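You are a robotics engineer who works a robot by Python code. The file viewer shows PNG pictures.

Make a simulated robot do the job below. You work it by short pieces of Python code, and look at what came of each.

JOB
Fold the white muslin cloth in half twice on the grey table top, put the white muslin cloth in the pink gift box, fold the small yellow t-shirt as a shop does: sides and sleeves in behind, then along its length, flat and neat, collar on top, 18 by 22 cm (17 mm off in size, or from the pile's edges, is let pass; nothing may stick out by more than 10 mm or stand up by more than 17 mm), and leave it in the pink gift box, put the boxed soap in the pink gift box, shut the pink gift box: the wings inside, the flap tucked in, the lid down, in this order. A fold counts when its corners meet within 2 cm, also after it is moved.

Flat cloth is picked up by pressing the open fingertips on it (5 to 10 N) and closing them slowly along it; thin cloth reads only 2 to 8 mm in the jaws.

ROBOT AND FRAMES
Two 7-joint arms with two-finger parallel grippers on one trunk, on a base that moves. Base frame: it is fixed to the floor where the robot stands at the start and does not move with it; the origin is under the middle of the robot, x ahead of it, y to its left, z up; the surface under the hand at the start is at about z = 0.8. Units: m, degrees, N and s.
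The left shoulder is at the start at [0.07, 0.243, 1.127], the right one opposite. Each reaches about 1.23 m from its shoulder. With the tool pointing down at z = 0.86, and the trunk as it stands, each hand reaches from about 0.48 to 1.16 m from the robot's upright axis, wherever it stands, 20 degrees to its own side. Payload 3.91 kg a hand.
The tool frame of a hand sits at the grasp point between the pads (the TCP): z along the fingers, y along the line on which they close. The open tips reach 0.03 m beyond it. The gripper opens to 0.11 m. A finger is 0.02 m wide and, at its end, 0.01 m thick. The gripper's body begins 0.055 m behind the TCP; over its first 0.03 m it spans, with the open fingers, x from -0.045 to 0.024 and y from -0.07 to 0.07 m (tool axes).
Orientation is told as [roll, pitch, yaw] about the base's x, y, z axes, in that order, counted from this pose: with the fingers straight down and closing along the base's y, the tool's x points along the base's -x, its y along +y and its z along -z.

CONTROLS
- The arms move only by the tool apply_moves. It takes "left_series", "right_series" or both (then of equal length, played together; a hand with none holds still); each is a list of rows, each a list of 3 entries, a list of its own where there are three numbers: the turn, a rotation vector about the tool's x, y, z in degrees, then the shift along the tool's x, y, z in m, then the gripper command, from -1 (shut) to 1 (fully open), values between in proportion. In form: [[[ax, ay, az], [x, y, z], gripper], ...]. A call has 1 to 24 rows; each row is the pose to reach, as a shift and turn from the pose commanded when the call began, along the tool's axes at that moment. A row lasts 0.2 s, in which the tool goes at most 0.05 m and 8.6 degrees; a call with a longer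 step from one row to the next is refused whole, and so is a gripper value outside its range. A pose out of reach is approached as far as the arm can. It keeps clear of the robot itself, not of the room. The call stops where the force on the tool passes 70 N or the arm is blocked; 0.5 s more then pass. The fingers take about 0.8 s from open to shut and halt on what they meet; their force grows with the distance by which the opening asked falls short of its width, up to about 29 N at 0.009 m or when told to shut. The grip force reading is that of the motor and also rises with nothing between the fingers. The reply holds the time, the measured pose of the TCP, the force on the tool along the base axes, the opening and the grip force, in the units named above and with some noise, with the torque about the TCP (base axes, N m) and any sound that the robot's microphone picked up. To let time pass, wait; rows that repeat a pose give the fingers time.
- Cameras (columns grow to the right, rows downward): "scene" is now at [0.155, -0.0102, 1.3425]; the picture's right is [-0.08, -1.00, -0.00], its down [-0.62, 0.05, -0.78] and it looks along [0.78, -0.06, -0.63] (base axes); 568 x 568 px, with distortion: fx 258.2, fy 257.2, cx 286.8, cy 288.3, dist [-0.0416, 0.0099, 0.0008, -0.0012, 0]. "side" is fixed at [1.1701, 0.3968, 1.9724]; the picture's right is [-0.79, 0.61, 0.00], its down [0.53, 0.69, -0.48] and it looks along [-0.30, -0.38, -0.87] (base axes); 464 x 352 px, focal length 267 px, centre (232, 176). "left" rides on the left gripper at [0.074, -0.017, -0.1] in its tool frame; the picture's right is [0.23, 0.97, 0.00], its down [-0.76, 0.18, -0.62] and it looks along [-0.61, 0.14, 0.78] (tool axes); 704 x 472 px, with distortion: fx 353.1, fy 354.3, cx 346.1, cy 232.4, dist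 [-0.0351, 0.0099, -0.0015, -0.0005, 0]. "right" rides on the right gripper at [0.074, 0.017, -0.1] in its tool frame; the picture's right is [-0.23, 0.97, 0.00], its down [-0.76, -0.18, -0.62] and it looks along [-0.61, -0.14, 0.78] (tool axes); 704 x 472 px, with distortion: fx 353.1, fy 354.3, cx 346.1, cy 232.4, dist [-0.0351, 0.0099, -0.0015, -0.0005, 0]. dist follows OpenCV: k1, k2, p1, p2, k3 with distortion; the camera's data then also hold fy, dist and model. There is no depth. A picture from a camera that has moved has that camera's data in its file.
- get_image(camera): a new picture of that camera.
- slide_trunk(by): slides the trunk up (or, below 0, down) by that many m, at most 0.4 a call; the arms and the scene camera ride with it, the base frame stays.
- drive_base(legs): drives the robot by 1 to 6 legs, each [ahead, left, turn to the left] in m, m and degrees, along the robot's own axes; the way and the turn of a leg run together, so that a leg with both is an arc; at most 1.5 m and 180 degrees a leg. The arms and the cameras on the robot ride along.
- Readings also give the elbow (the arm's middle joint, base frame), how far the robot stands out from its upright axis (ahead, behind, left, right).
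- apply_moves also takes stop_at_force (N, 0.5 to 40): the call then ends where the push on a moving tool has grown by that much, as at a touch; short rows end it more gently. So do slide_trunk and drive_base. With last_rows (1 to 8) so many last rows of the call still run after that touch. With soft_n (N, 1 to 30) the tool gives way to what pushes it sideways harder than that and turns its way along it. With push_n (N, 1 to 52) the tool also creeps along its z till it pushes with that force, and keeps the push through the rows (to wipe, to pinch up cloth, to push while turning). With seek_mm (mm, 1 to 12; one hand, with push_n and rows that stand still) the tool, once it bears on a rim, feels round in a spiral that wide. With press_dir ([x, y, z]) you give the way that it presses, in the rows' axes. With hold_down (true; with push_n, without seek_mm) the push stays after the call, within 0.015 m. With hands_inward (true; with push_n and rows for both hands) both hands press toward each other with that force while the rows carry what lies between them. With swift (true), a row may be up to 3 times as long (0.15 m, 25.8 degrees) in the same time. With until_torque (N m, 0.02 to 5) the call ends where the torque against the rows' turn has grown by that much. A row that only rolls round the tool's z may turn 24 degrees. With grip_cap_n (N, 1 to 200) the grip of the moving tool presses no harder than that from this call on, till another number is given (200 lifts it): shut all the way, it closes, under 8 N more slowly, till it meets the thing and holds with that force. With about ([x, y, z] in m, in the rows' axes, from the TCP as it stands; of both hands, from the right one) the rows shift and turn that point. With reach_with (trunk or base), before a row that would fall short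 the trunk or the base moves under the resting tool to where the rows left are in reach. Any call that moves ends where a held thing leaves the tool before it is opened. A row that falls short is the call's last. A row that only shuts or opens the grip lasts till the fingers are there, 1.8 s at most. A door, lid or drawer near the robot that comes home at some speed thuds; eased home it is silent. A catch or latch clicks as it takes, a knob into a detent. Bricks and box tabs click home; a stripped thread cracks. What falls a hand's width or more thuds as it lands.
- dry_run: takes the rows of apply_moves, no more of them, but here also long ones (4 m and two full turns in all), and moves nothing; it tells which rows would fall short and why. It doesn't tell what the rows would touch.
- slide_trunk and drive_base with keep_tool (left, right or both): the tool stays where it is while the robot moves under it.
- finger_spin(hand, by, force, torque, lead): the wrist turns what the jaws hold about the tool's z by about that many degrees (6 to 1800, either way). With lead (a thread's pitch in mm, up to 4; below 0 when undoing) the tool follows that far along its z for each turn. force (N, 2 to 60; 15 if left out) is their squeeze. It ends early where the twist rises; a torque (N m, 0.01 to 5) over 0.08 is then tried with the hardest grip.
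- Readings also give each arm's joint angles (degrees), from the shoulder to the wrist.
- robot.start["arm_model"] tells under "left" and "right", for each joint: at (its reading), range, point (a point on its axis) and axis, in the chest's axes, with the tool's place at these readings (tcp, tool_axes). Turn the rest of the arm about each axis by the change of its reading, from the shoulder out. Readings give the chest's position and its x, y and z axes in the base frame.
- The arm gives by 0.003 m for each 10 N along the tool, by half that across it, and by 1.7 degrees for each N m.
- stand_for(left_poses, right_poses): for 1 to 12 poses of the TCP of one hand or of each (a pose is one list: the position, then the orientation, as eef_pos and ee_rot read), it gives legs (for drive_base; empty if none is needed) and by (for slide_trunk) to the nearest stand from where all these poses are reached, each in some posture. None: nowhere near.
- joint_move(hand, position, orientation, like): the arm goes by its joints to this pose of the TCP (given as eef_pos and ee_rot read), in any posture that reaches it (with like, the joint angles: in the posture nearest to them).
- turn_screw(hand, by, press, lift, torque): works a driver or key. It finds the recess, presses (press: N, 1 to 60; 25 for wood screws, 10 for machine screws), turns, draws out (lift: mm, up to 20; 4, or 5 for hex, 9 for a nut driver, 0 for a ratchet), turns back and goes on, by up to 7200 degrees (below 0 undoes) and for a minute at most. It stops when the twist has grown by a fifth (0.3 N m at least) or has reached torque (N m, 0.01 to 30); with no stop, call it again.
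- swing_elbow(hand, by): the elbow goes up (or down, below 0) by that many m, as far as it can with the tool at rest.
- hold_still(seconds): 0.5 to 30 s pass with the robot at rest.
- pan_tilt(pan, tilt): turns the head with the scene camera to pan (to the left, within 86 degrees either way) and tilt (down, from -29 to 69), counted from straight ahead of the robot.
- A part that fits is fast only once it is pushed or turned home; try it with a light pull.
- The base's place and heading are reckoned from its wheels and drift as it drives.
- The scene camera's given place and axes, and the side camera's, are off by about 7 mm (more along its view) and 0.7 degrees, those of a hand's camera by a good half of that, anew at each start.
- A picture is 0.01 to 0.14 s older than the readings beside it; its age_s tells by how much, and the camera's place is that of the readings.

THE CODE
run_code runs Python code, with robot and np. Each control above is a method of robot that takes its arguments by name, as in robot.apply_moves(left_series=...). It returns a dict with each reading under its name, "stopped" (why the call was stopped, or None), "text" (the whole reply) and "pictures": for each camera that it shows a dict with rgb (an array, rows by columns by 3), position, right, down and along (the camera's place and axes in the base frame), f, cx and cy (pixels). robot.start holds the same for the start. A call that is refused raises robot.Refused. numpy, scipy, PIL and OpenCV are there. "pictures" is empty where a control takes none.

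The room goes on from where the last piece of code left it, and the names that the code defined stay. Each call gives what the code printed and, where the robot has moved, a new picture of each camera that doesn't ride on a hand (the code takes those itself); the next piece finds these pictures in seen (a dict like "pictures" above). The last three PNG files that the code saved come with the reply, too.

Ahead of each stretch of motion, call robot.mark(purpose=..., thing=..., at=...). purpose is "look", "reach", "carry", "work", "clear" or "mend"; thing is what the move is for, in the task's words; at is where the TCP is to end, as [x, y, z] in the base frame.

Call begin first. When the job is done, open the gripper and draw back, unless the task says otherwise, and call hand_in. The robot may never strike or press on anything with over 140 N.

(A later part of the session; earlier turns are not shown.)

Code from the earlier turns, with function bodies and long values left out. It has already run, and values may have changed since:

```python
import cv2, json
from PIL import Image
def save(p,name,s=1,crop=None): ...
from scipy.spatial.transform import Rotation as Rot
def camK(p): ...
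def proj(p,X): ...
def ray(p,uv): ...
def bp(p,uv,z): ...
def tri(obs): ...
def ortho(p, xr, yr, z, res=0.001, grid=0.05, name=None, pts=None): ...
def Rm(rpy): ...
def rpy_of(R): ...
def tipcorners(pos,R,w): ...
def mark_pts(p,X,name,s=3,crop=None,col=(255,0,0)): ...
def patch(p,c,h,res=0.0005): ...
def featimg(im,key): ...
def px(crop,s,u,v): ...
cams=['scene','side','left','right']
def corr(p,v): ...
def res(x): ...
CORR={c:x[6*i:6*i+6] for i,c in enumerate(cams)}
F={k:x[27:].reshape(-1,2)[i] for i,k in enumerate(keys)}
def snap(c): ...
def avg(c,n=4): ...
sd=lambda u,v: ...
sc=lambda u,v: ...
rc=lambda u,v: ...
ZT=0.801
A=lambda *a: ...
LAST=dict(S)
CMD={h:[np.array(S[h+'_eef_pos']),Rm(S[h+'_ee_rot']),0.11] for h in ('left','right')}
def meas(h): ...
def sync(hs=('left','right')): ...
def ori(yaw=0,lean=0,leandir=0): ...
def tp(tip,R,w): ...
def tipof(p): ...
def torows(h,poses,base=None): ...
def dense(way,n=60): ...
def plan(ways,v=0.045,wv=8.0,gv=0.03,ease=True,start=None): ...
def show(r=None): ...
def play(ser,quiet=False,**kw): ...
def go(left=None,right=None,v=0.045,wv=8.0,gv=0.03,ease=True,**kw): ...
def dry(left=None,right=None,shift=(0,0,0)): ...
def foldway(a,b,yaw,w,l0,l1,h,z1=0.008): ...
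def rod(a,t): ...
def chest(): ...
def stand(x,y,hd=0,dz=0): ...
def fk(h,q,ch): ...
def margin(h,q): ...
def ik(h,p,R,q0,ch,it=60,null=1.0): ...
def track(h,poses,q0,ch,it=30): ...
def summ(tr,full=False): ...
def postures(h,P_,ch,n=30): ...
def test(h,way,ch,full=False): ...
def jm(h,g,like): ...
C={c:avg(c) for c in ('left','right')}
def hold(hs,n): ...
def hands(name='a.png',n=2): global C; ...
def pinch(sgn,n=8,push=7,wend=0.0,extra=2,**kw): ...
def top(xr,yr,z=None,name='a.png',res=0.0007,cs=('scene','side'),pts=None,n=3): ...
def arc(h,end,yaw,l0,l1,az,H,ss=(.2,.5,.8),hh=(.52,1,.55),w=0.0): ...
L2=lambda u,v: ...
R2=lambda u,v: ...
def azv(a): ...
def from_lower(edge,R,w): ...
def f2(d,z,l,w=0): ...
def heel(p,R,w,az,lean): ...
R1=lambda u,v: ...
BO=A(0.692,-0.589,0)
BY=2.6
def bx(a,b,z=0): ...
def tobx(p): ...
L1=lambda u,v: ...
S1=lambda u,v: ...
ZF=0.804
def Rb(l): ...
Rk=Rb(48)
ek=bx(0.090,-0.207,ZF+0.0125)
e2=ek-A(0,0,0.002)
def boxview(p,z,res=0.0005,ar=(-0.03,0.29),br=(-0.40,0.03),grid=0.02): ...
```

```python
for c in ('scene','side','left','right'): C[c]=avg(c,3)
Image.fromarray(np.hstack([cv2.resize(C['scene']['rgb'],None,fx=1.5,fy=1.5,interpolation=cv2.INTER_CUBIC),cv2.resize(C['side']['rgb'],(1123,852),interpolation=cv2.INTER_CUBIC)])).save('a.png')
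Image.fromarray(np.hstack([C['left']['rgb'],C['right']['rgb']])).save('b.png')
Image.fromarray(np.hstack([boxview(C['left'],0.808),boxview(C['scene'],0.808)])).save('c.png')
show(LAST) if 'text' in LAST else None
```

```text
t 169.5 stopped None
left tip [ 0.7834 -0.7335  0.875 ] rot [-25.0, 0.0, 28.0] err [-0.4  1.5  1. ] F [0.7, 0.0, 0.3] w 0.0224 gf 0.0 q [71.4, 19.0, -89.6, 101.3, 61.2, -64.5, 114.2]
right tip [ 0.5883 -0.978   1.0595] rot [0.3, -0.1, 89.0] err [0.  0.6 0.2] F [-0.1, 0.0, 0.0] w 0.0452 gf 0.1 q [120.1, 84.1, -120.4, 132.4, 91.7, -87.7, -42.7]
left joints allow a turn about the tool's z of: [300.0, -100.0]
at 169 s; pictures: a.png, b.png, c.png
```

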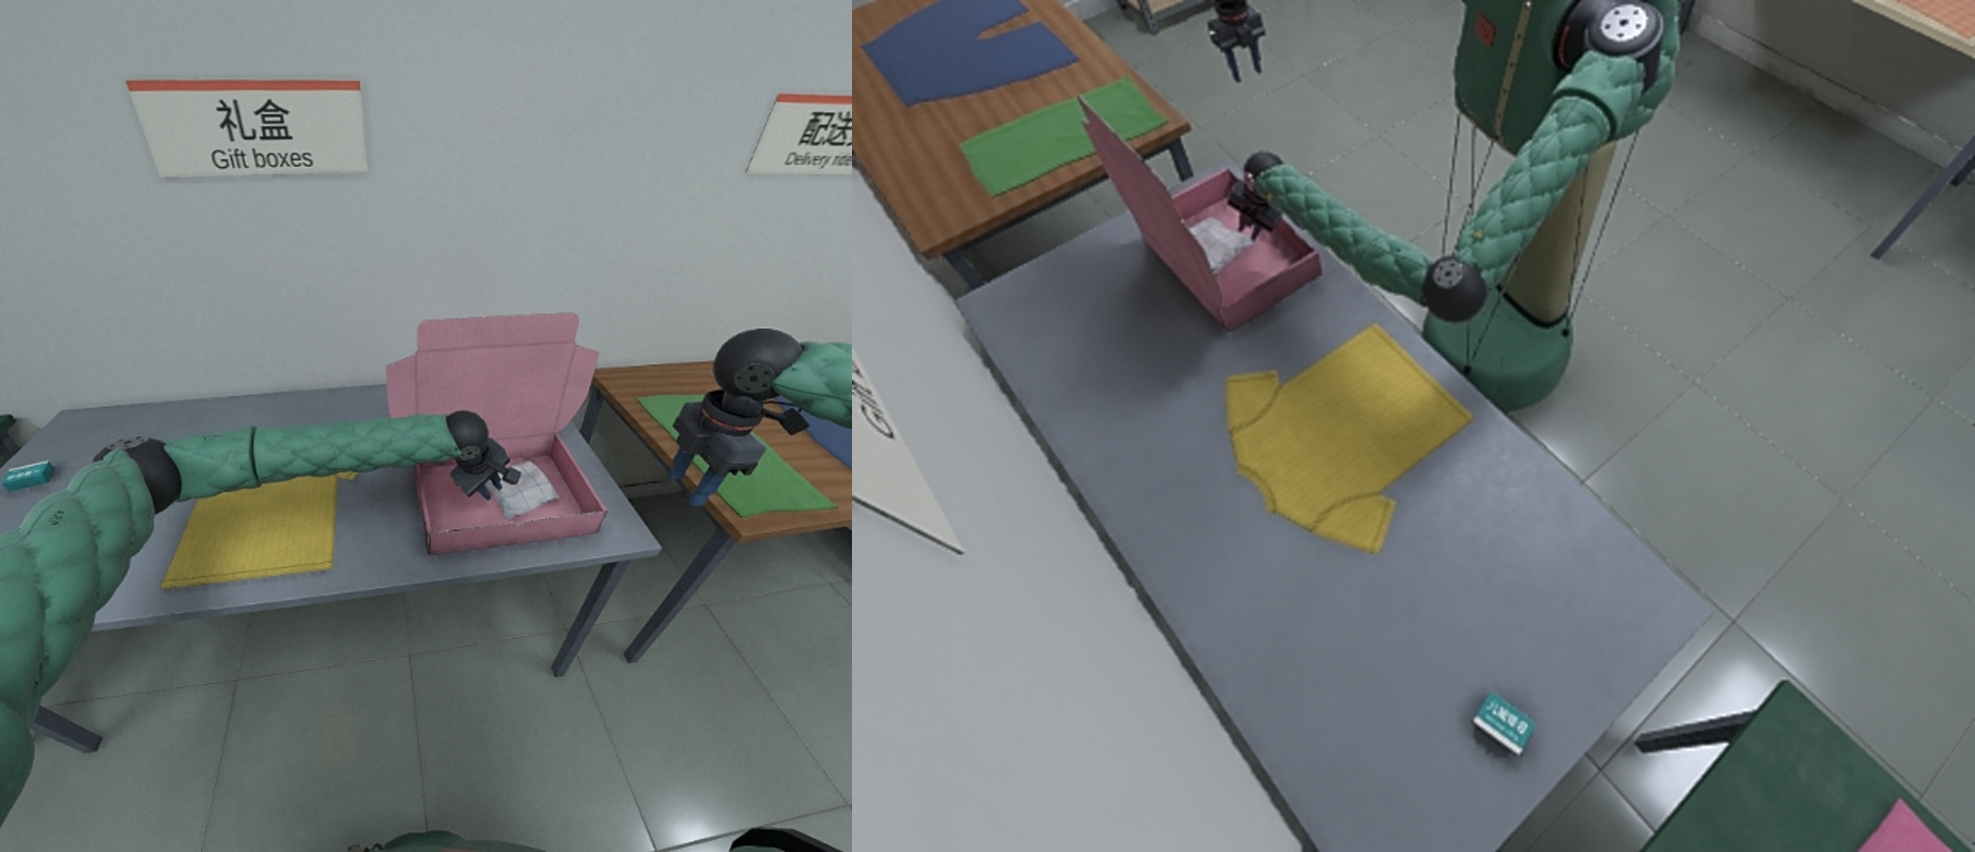

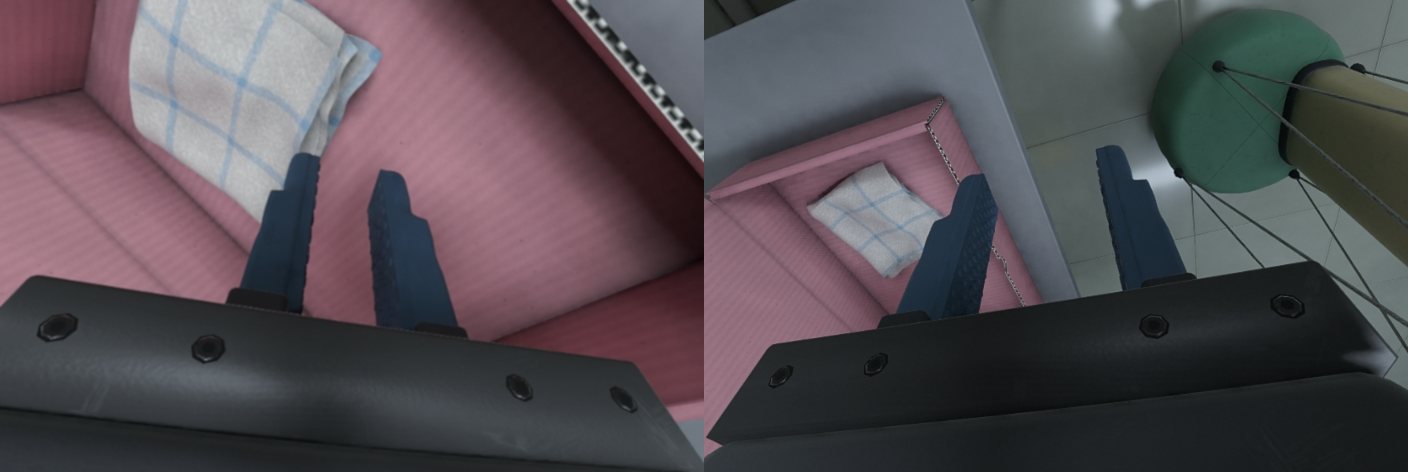

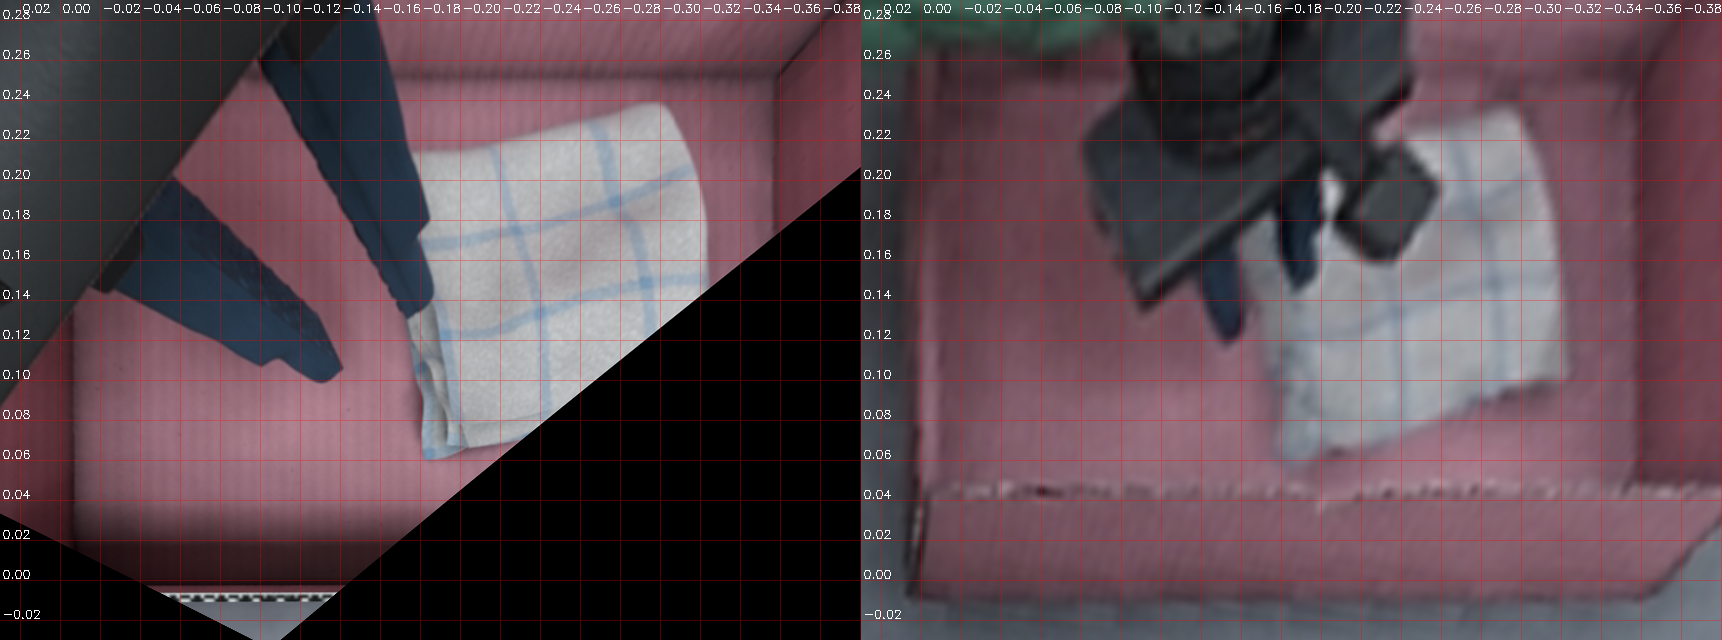

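```python
C['left']=avg('left',8);P0=C['left']
mark_pts(P0,None,'a.png',7,(270,0,410,170))
print(tobx(P0['position']))
```

```text
[ 0.00448999 -0.14457616  0.99427537]
at 169 s; pictures: a.png
```

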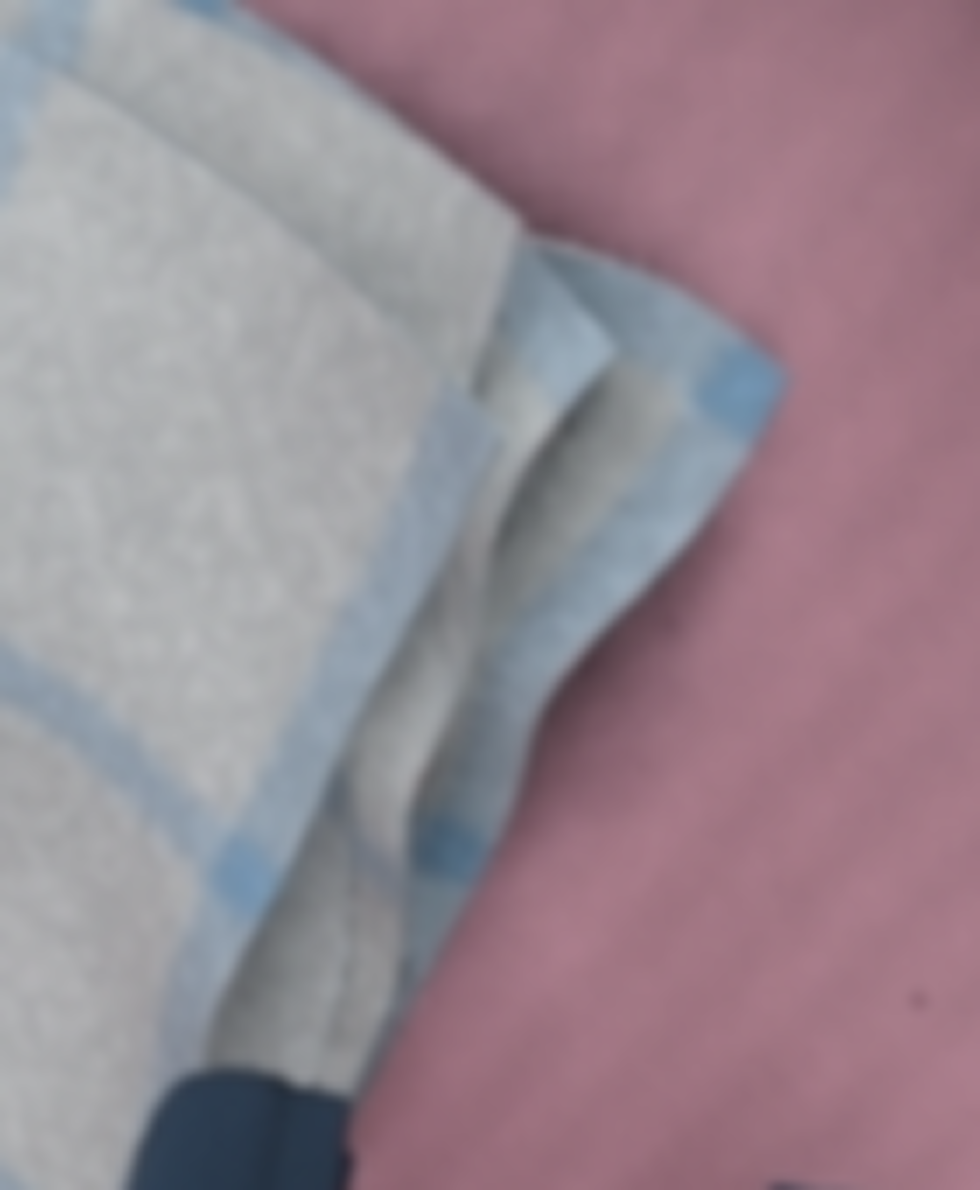

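```python
sync()
g=tp(bx(0.138,-0.238,0.84),ori(22),0.055)
g2=tp(bx(0.155,-0.275,0.806),ori(10),0.055)
tr=track('left',[g,g2],LAST['left_joint angles'],chest());print(summ(tr,True))
robot.mark(purpose='reach',thing='white muslin cloth',at=[float(v) for v in g[0]])
go(left=[tp(bx(0.115,-0.20,0.872),ori(25,10,118),0.04),g],v=0.03,wv=6)
C['left']=avg('left',6);P1=C['left']
Image.fromarray(P1['rgb']).save('a.png')
Image.fromarray(boxview(P1,0.808)).save('b.png')
```

```text
maxerr 0.000 minmargin 15
   [ 75.  -2. -93.  68.  77. -82.  95.] e0.000 m21 elb [ 0.66 -0.36  1.14]
   [ 72.  -8. -92.  57.  75. -81.  78.] e0.000 m15 elb [ 0.64 -0.41  1.12]
t 171.6 stopped None
left tip [ 0.841  -0.8219  0.8398] rot [-0.1, 0.0, 21.9] err [ 0.3 -1.4 -0.2] F [0.3, -0.2, 0.1] w 0.055 gf 0.0 q [75.7, -1.7, -93.5, 70.3, 77.1, -81.9, 96.3]
right tip [ 0.5883 -0.9784  1.0594] rot [0.3, -0.1, 89.0] err [ 0.  -0.4 -0.1] F [-0.3, -0.3, -0.1] w 0.0452 gf 0.1 q [120.1, 84.0, -120.3, 132.5, 91.7, -87.8, -42.5]
left joints allow a turn about the tool's z of: [260.0, -80.0]
at 172 s; pictures: scene, side, a.png, b.png
```

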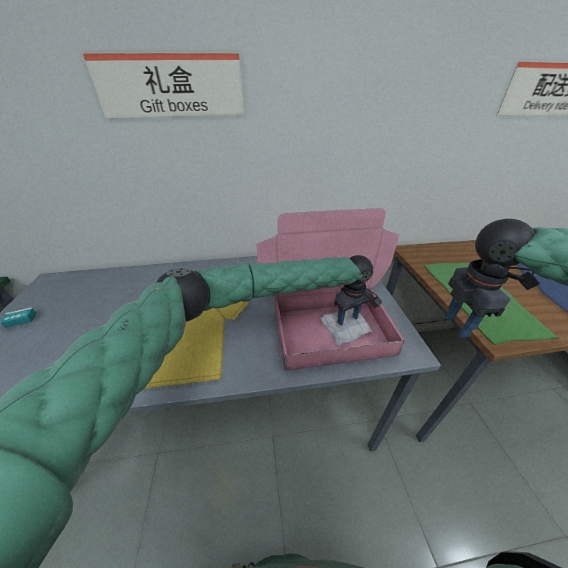

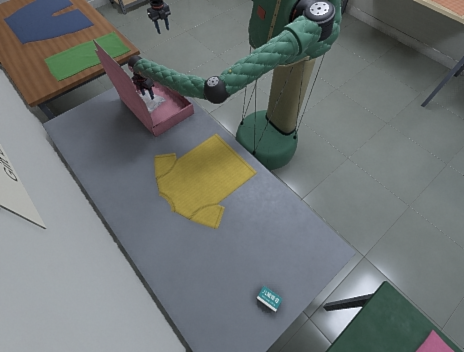

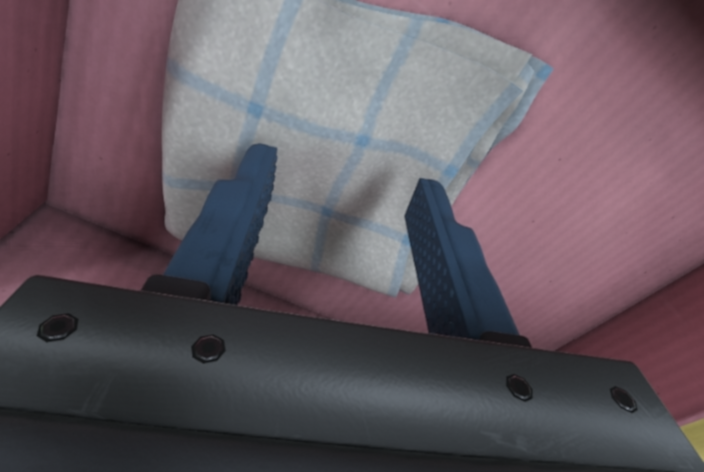

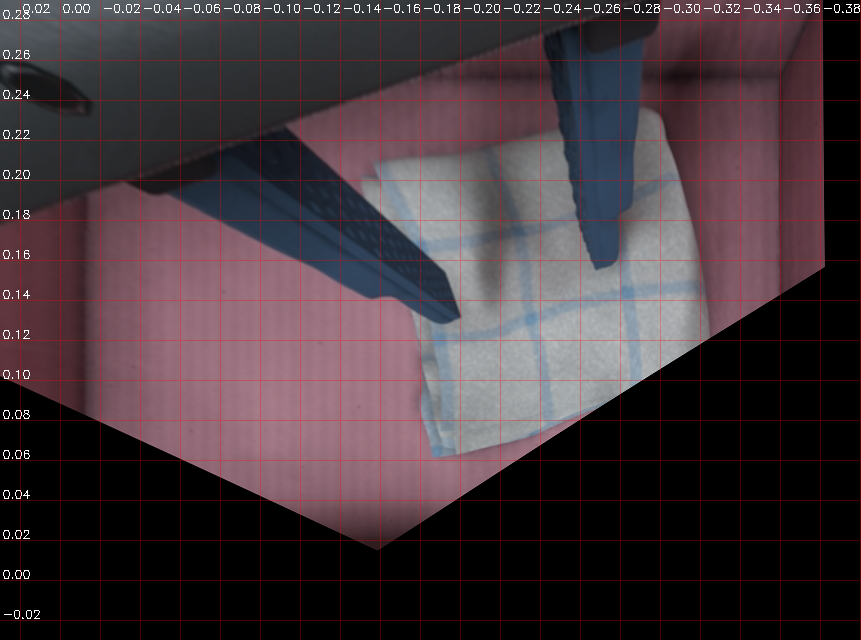

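```python
mark_pts(P1,None,'a.png',9,(460,25,570,150))
```

```text
at 172 s; pictures: a.png
```

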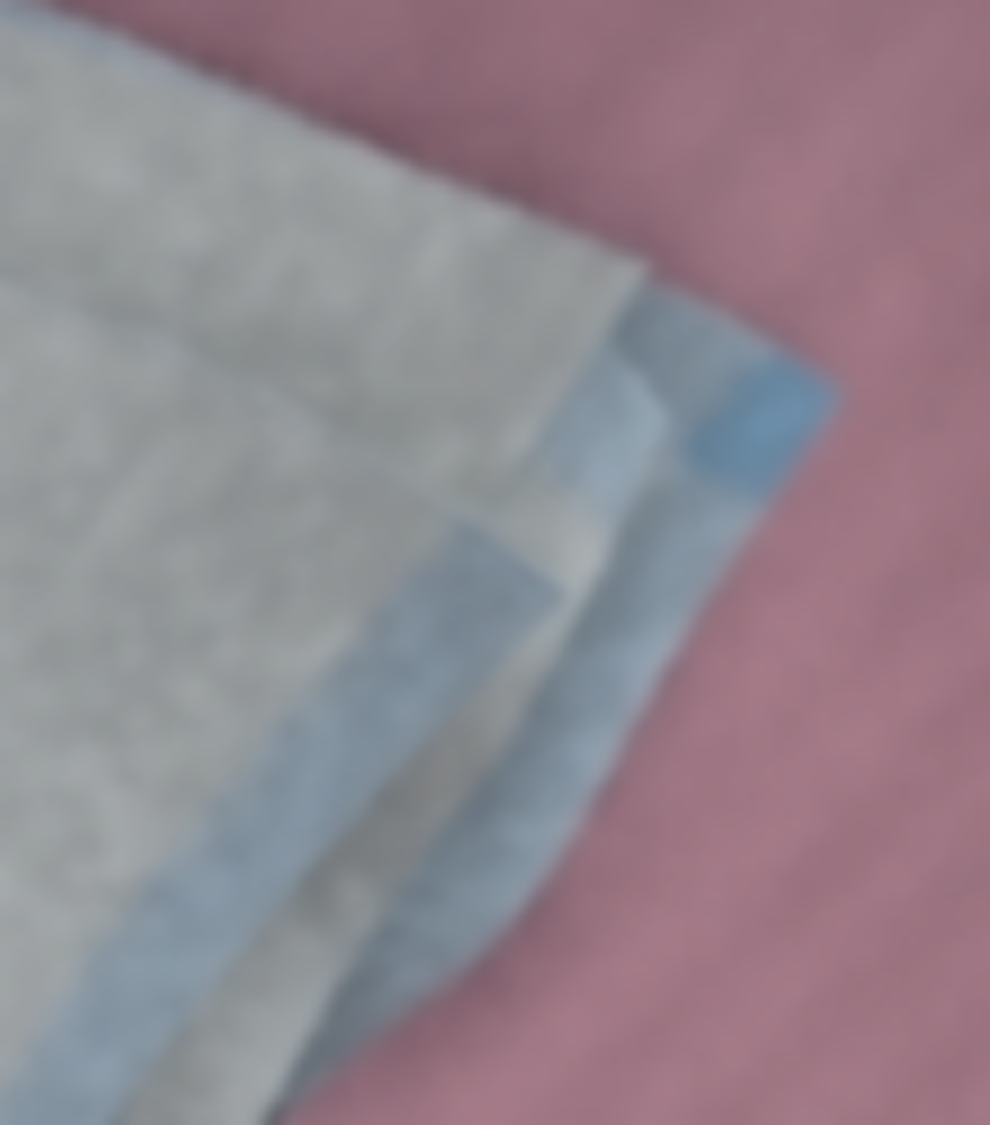

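```python
a0=[(790,375),(618,352),(527,230),(502,430)];a1=[(845,392),(668,412),(652,265),(567,595)]
X=[]
for u,v in zip(a0,a1):
    x,e=tri([(P0,px((270,0),7,*u)),(P1,px((460,25),9,*v))]);X.append(x);print(tobx(x).round(4),e)
X=np.array(X);print((np.linalg.norm(X[:,None]-X[None],axis=2)*1000).round(1));print((np.linalg.norm((X[:,None]-X[None])[...,:2],axis=2)*1000).round(1))
```

```text
[ 0.0612 -0.1833  0.8032] [0.0002, 0.0002]
[ 0.067  -0.1929  0.8093] [0.0004, 0.0004]
[ 0.0638 -0.2015  0.8152] [0.0004, 0.0004]
[ 0.0749 -0.1945  0.8161] [0.0001, 0.0001]
[[ 0.  12.8 22.  21.9]
 [12.8  0.  10.9 10.6]
 [22.  10.9  0.  13.2]
 [21.9 10.6 13.2  0. ]]
[[ 0.  11.3 18.5 17.7]
 [11.3  0.   9.2  8. ]
 [18.5  9.2  0.  13.2]
 [17.7  8.  13.2  0. ]]
at 172 s; pictures: none, as the robot has not moved
```

```python
robot.mark(purpose='work',thing='white muslin cloth',at=[float(v) for v in bx(0.151,-0.268,0.838)])
go(left=[tp(bx(0.138,-0.238,0.8085),ori(22),0.055)],v=0.02,quiet=True)
r=play(hold(['left'],3),push_n=4);sync(['left'])
z=tipof(CMD['left'])[2]
go(left=[tp(bx(0.1445,-0.253,z),ori(16.5),0.055)],v=0.008,wv=3,ease=False,push_n=4);sync(['left'])
C['left']=avg('left',4);P2=C['left']
Image.fromarray(P2['rgb']).save('a.png')
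Image.fromarray(boxview(P2,0.808)).save('b.png')
```

```text
t 173.3 stopped None
left tip [ 0.8412 -0.8216  0.8067] rot [-0.2, 0.0, 21.9] err [ 0.5 -1.  -1.8] F [0.6, -0.7, 1.4] w 0.0548 gf 0.2 q [74.2, -2.2, -95.0, 68.4, 76.3, -79.7, 95.5]
right tip [ 0.5881 -0.9781  1.0596] rot [0.3, -0.1, 89.0] err [-0.2 -0.1  0.1] F [-0.1, -0.4, -0.1] w 0.0452 gf 0.1 q [120.1, 84.0, -120.3, 132.5, 91.7, -87.8, -42.5]
left joints allow a turn about the tool's z of: [260.0, -80.0]
t 174.2 stopped None
left tip [ 0.8477 -0.8355  0.8063] rot [0.0, 0.2, 16.7] err [-0.  -0.3 -0.4] F [-0.4, 1.8, 4.3] w 0.0548 gf 0.1 q [74.2, -4.2, -94.9, 65.2, 76.9, -79.8, 89.0]
right tip [ 0.5884 -0.9783  1.0593] rot [0.3, -0.1, 89.0] err [ 0.1 -0.3 -0.2] F [-0.1, -0.4, -0.1] w 0.0452 gf 0.2 q [120.1, 83.9, -120.4, 132.4, 91.7, -87.7, -42.5]
left joints allow a turn about the tool's z of: [260.0, -100.0]
at 174 s; pictures: scene, side, a.png, b.png
```

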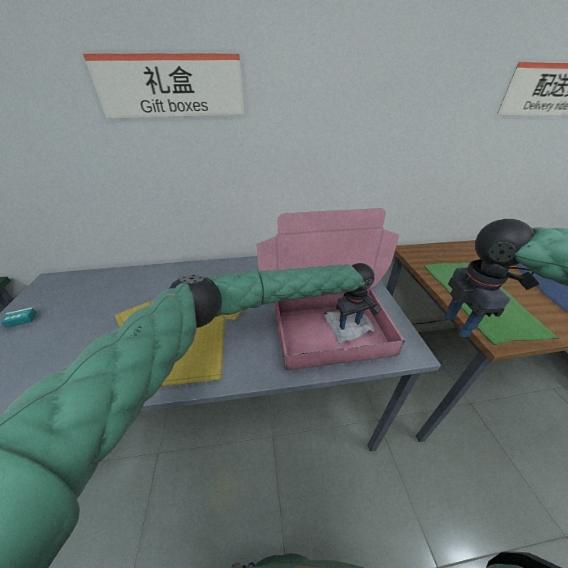

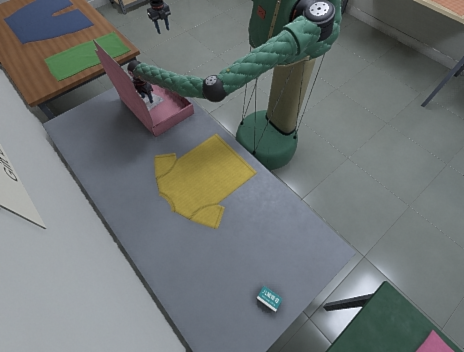

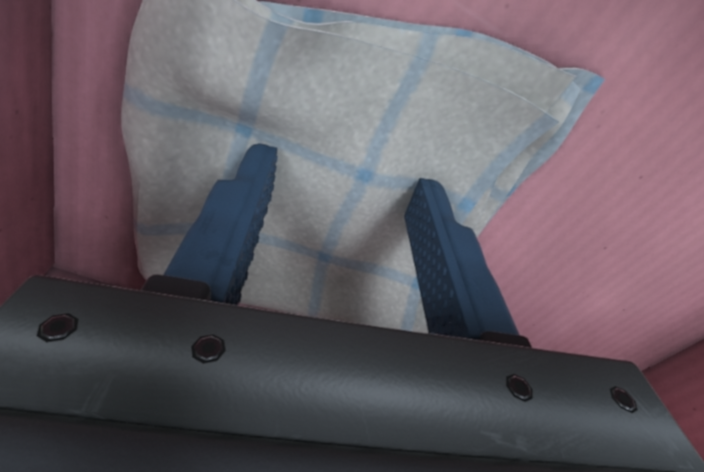

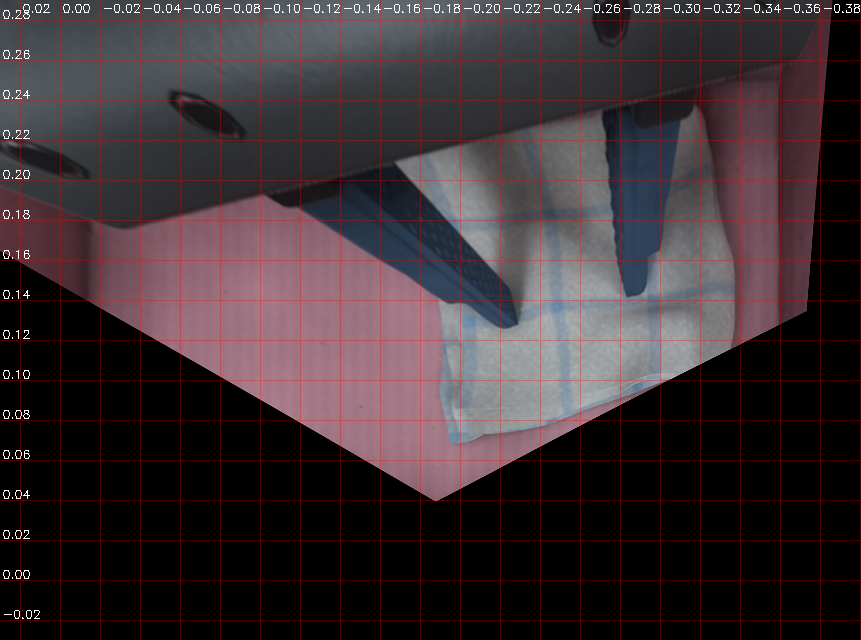

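```python
P2=avg('left',8)
mark_pts(P2,None,'a.png',7,(450,30,620,230))
```

```text
at 174 s; pictures: a.png
```

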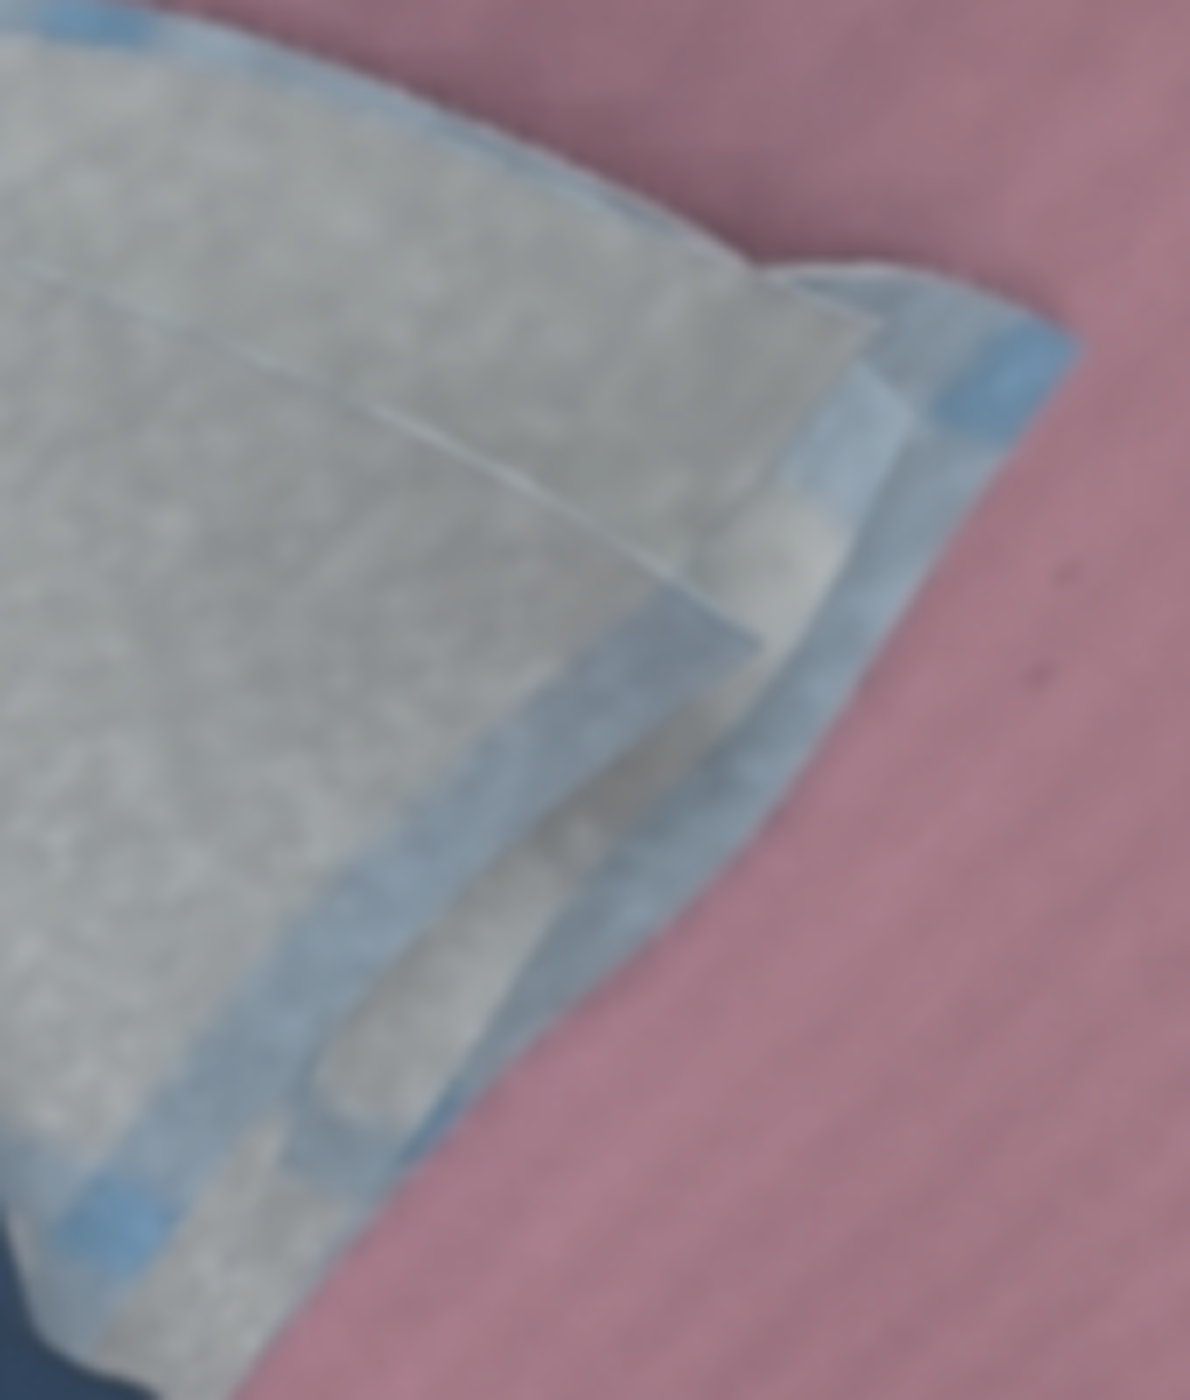

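```python
z=tipof(CMD['left'])[2]
go(left=[tp(bx(0.149,-0.2655,z),ori(10.5),0.055)],v=0.008,wv=3,ease=False,push_n=3,quiet=True);sync(['left'])
robot.mark(purpose='clear',thing='white muslin cloth',at=[float(v) for v in bx(0.135,-0.25,0.87)])
go(left=[tp(bx(0.149,-0.2655,0.825),ori(10.5),0.055),tp(bx(0.135,-0.25,0.84),ori(14),0.05)],v=0.02)
P3=avg('left',8);C['scene']=avg('scene',6);C['right']=avg('right',6)
Image.fromarray(P3['rgb']).save('a.png')
Image.fromarray(np.hstack([boxview(P3,0.808),boxview(C['scene'],0.808)])).save('b.png')
```

```text
t 177.4 stopped None
left tip [ 0.8381 -0.8325  0.8399] rot [0.1, 0.0, 14.1] err [-0.1  0.  -0.1] F [0.4, 0.2, 0.2] w 0.0488 gf 0.2 q [75.6, -2.8, -93.3, 69.3, 76.9, -82.2, 88.6]
right tip [ 0.5884 -0.9782  1.0595] rot [0.3, -0.1, 89.0] err [ 0.1 -0.2  0. ] F [-0.3, -0.2, 0.3] w 0.0452 gf 0.1 q [120.1, 84.0, -120.3, 132.5, 91.7, -87.8, -42.4]
left joints allow a turn about the tool's z of: [260.0, -100.0]
at 177 s; pictures: scene, side, a.png, b.png
```

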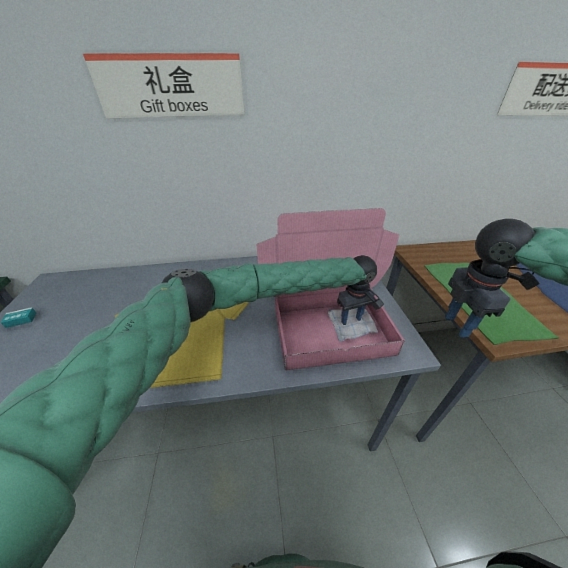

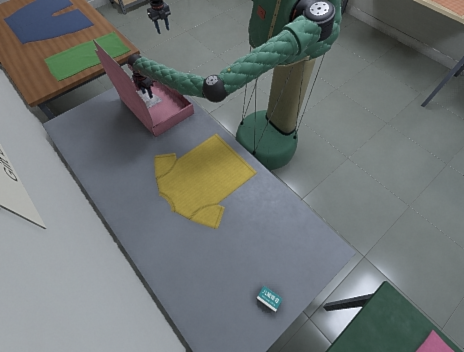

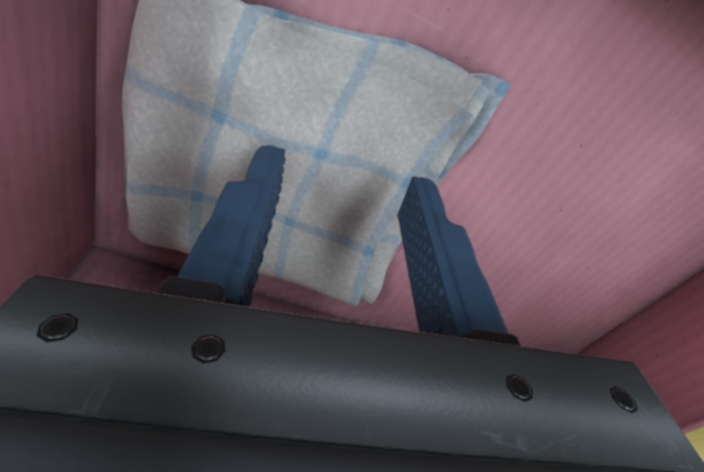

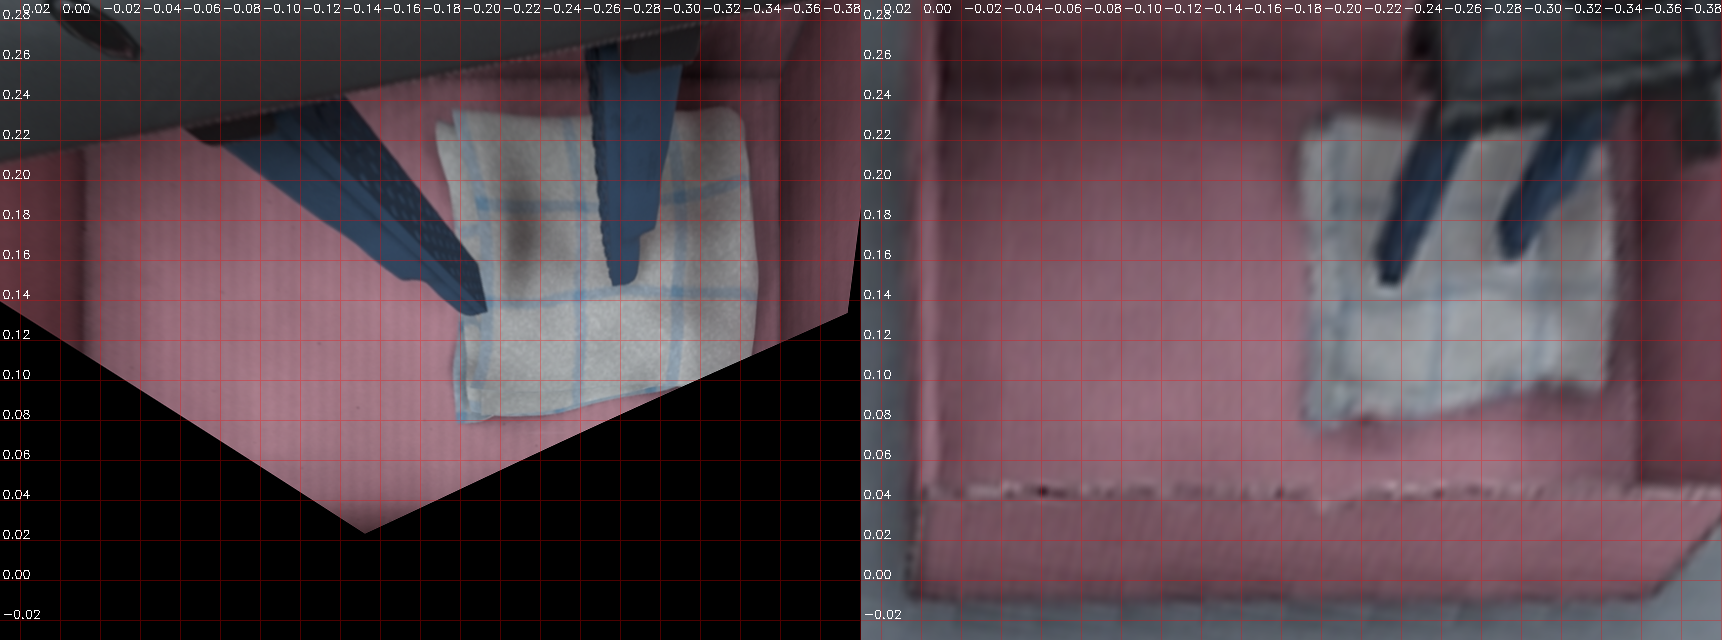

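```python
mark_pts(P3,None,'a.png',9,(410,50,530,180))
print(tobx(P3['position']))
```

```text
[ 0.0683127  -0.27996823  0.9635012 ]
at 177 s; pictures: a.png
```

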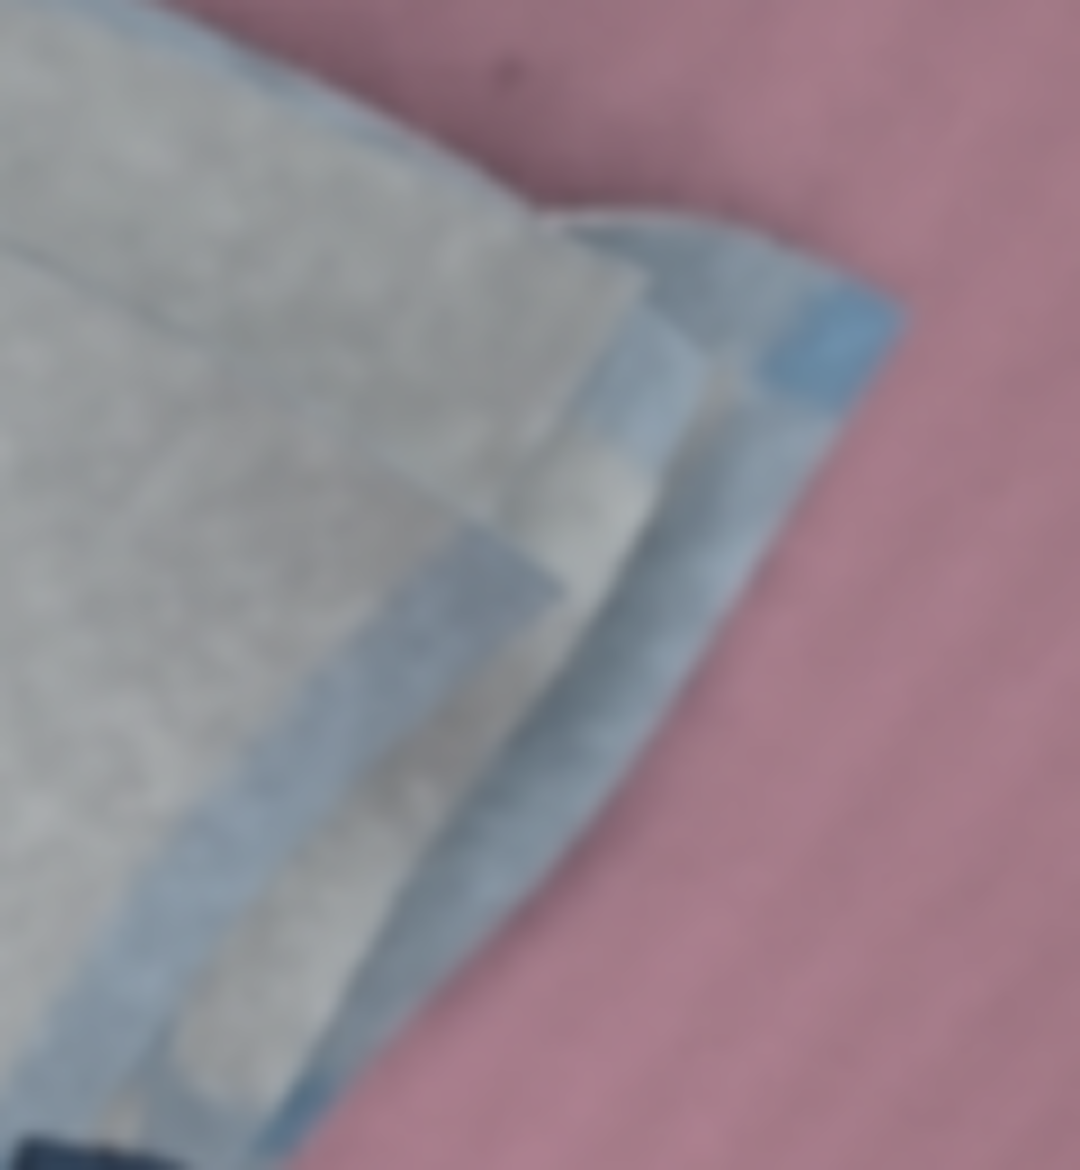

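```python
a3=[(910,312),(708,365),(645,278),(568,593)]
for zs in ([0.8035,0.809,0.815,0.816],[0.8035,0.807,0.810,0.812]):
    X=np.array([bp(P3,px((410,50),9,*u),z) for u,z in zip(a3,zs)])
    print(np.array([tobx(x) for x in X]).round(4));print((np.linalg.norm(X[:,None]-X[None],axis=2)*1000).round(1)[0],(np.linalg.norm((X[:,None]-X[None])[...,:2],axis=2)*1000).round(1)[0])
Image.fromarray(np.hstack([boxview(C['right'],0.808),boxview(P3,0.812)])).save('a.png')
```

```text
[[ 0.079  -0.1958  0.8035]
 [ 0.0846 -0.2058  0.809 ]
 [ 0.0821 -0.2137  0.815 ]
 [ 0.0951 -0.2086  0.816 ]]
[ 0.  12.8 21.5 24.1] [ 0.  11.5 18.2 20.6]
[[ 0.079  -0.1958  0.8035]
 [ 0.0848 -0.2049  0.807 ]
 [ 0.0826 -0.2115  0.81  ]
 [ 0.0959 -0.2066  0.812 ]]
[ 0.  11.4 17.4 21.8] [ 0.  10.8 16.1 20.1]
at 177 s; pictures: a.png
```

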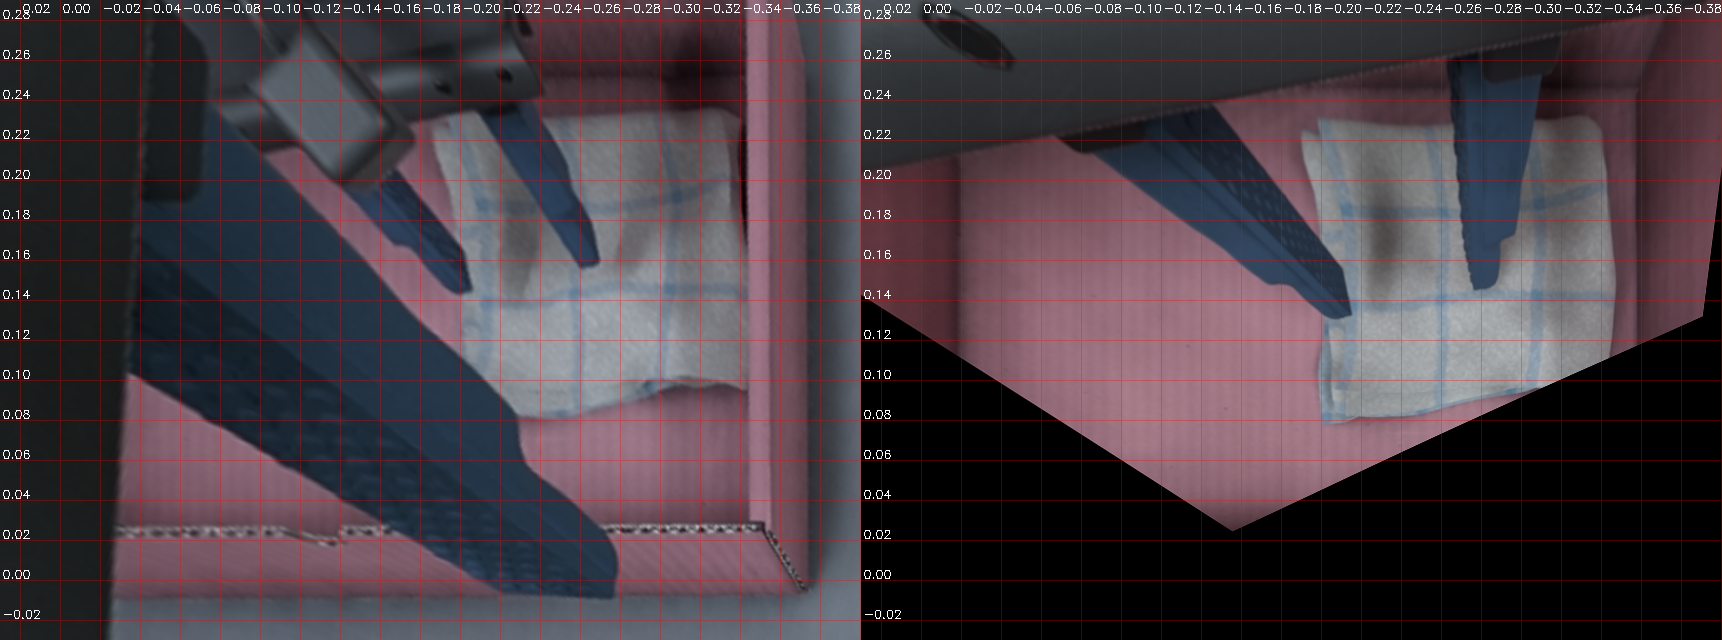

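```python
print({k:(np.round(v,3).tolist() if hasattr(v,'__len__') else v) for k,v in F.items()})
ps=corr(robot.start['pictures']['side'],CORR['side']);pc=corr(robot.start['pictures']['scene'],CORR['scene'])
Image.fromarray(np.hstack([ortho(p,(0.6,1.05),(0.0,0.5),ZT+0.001,res=0.0006) for p in (pc,ps)])).save('a.png')
mark_pts(C['right'],None,'b.png',5,(80,140,280,300))
```

```text
{'mFL': [0.913, 0.433], 'mFR': [0.942, 0.135], 'mNR': [0.639, 0.11], 'mNL': [0.611, 0.405], 'hemL': [0.661, -0.052], 'hemR': [0.682, -0.379], 'slLt': [0.999, 0.06], 'slLb': [0.907, -0.0], 'slRt': [1.021, -0.455], 'slRb': [0.929, -0.402], 'g1': [0.79, 0.216], 'g2': [0.826, 0.366], 'g3': [0.739, 0.262]}
at 177 s; pictures: a.png, b.png
```

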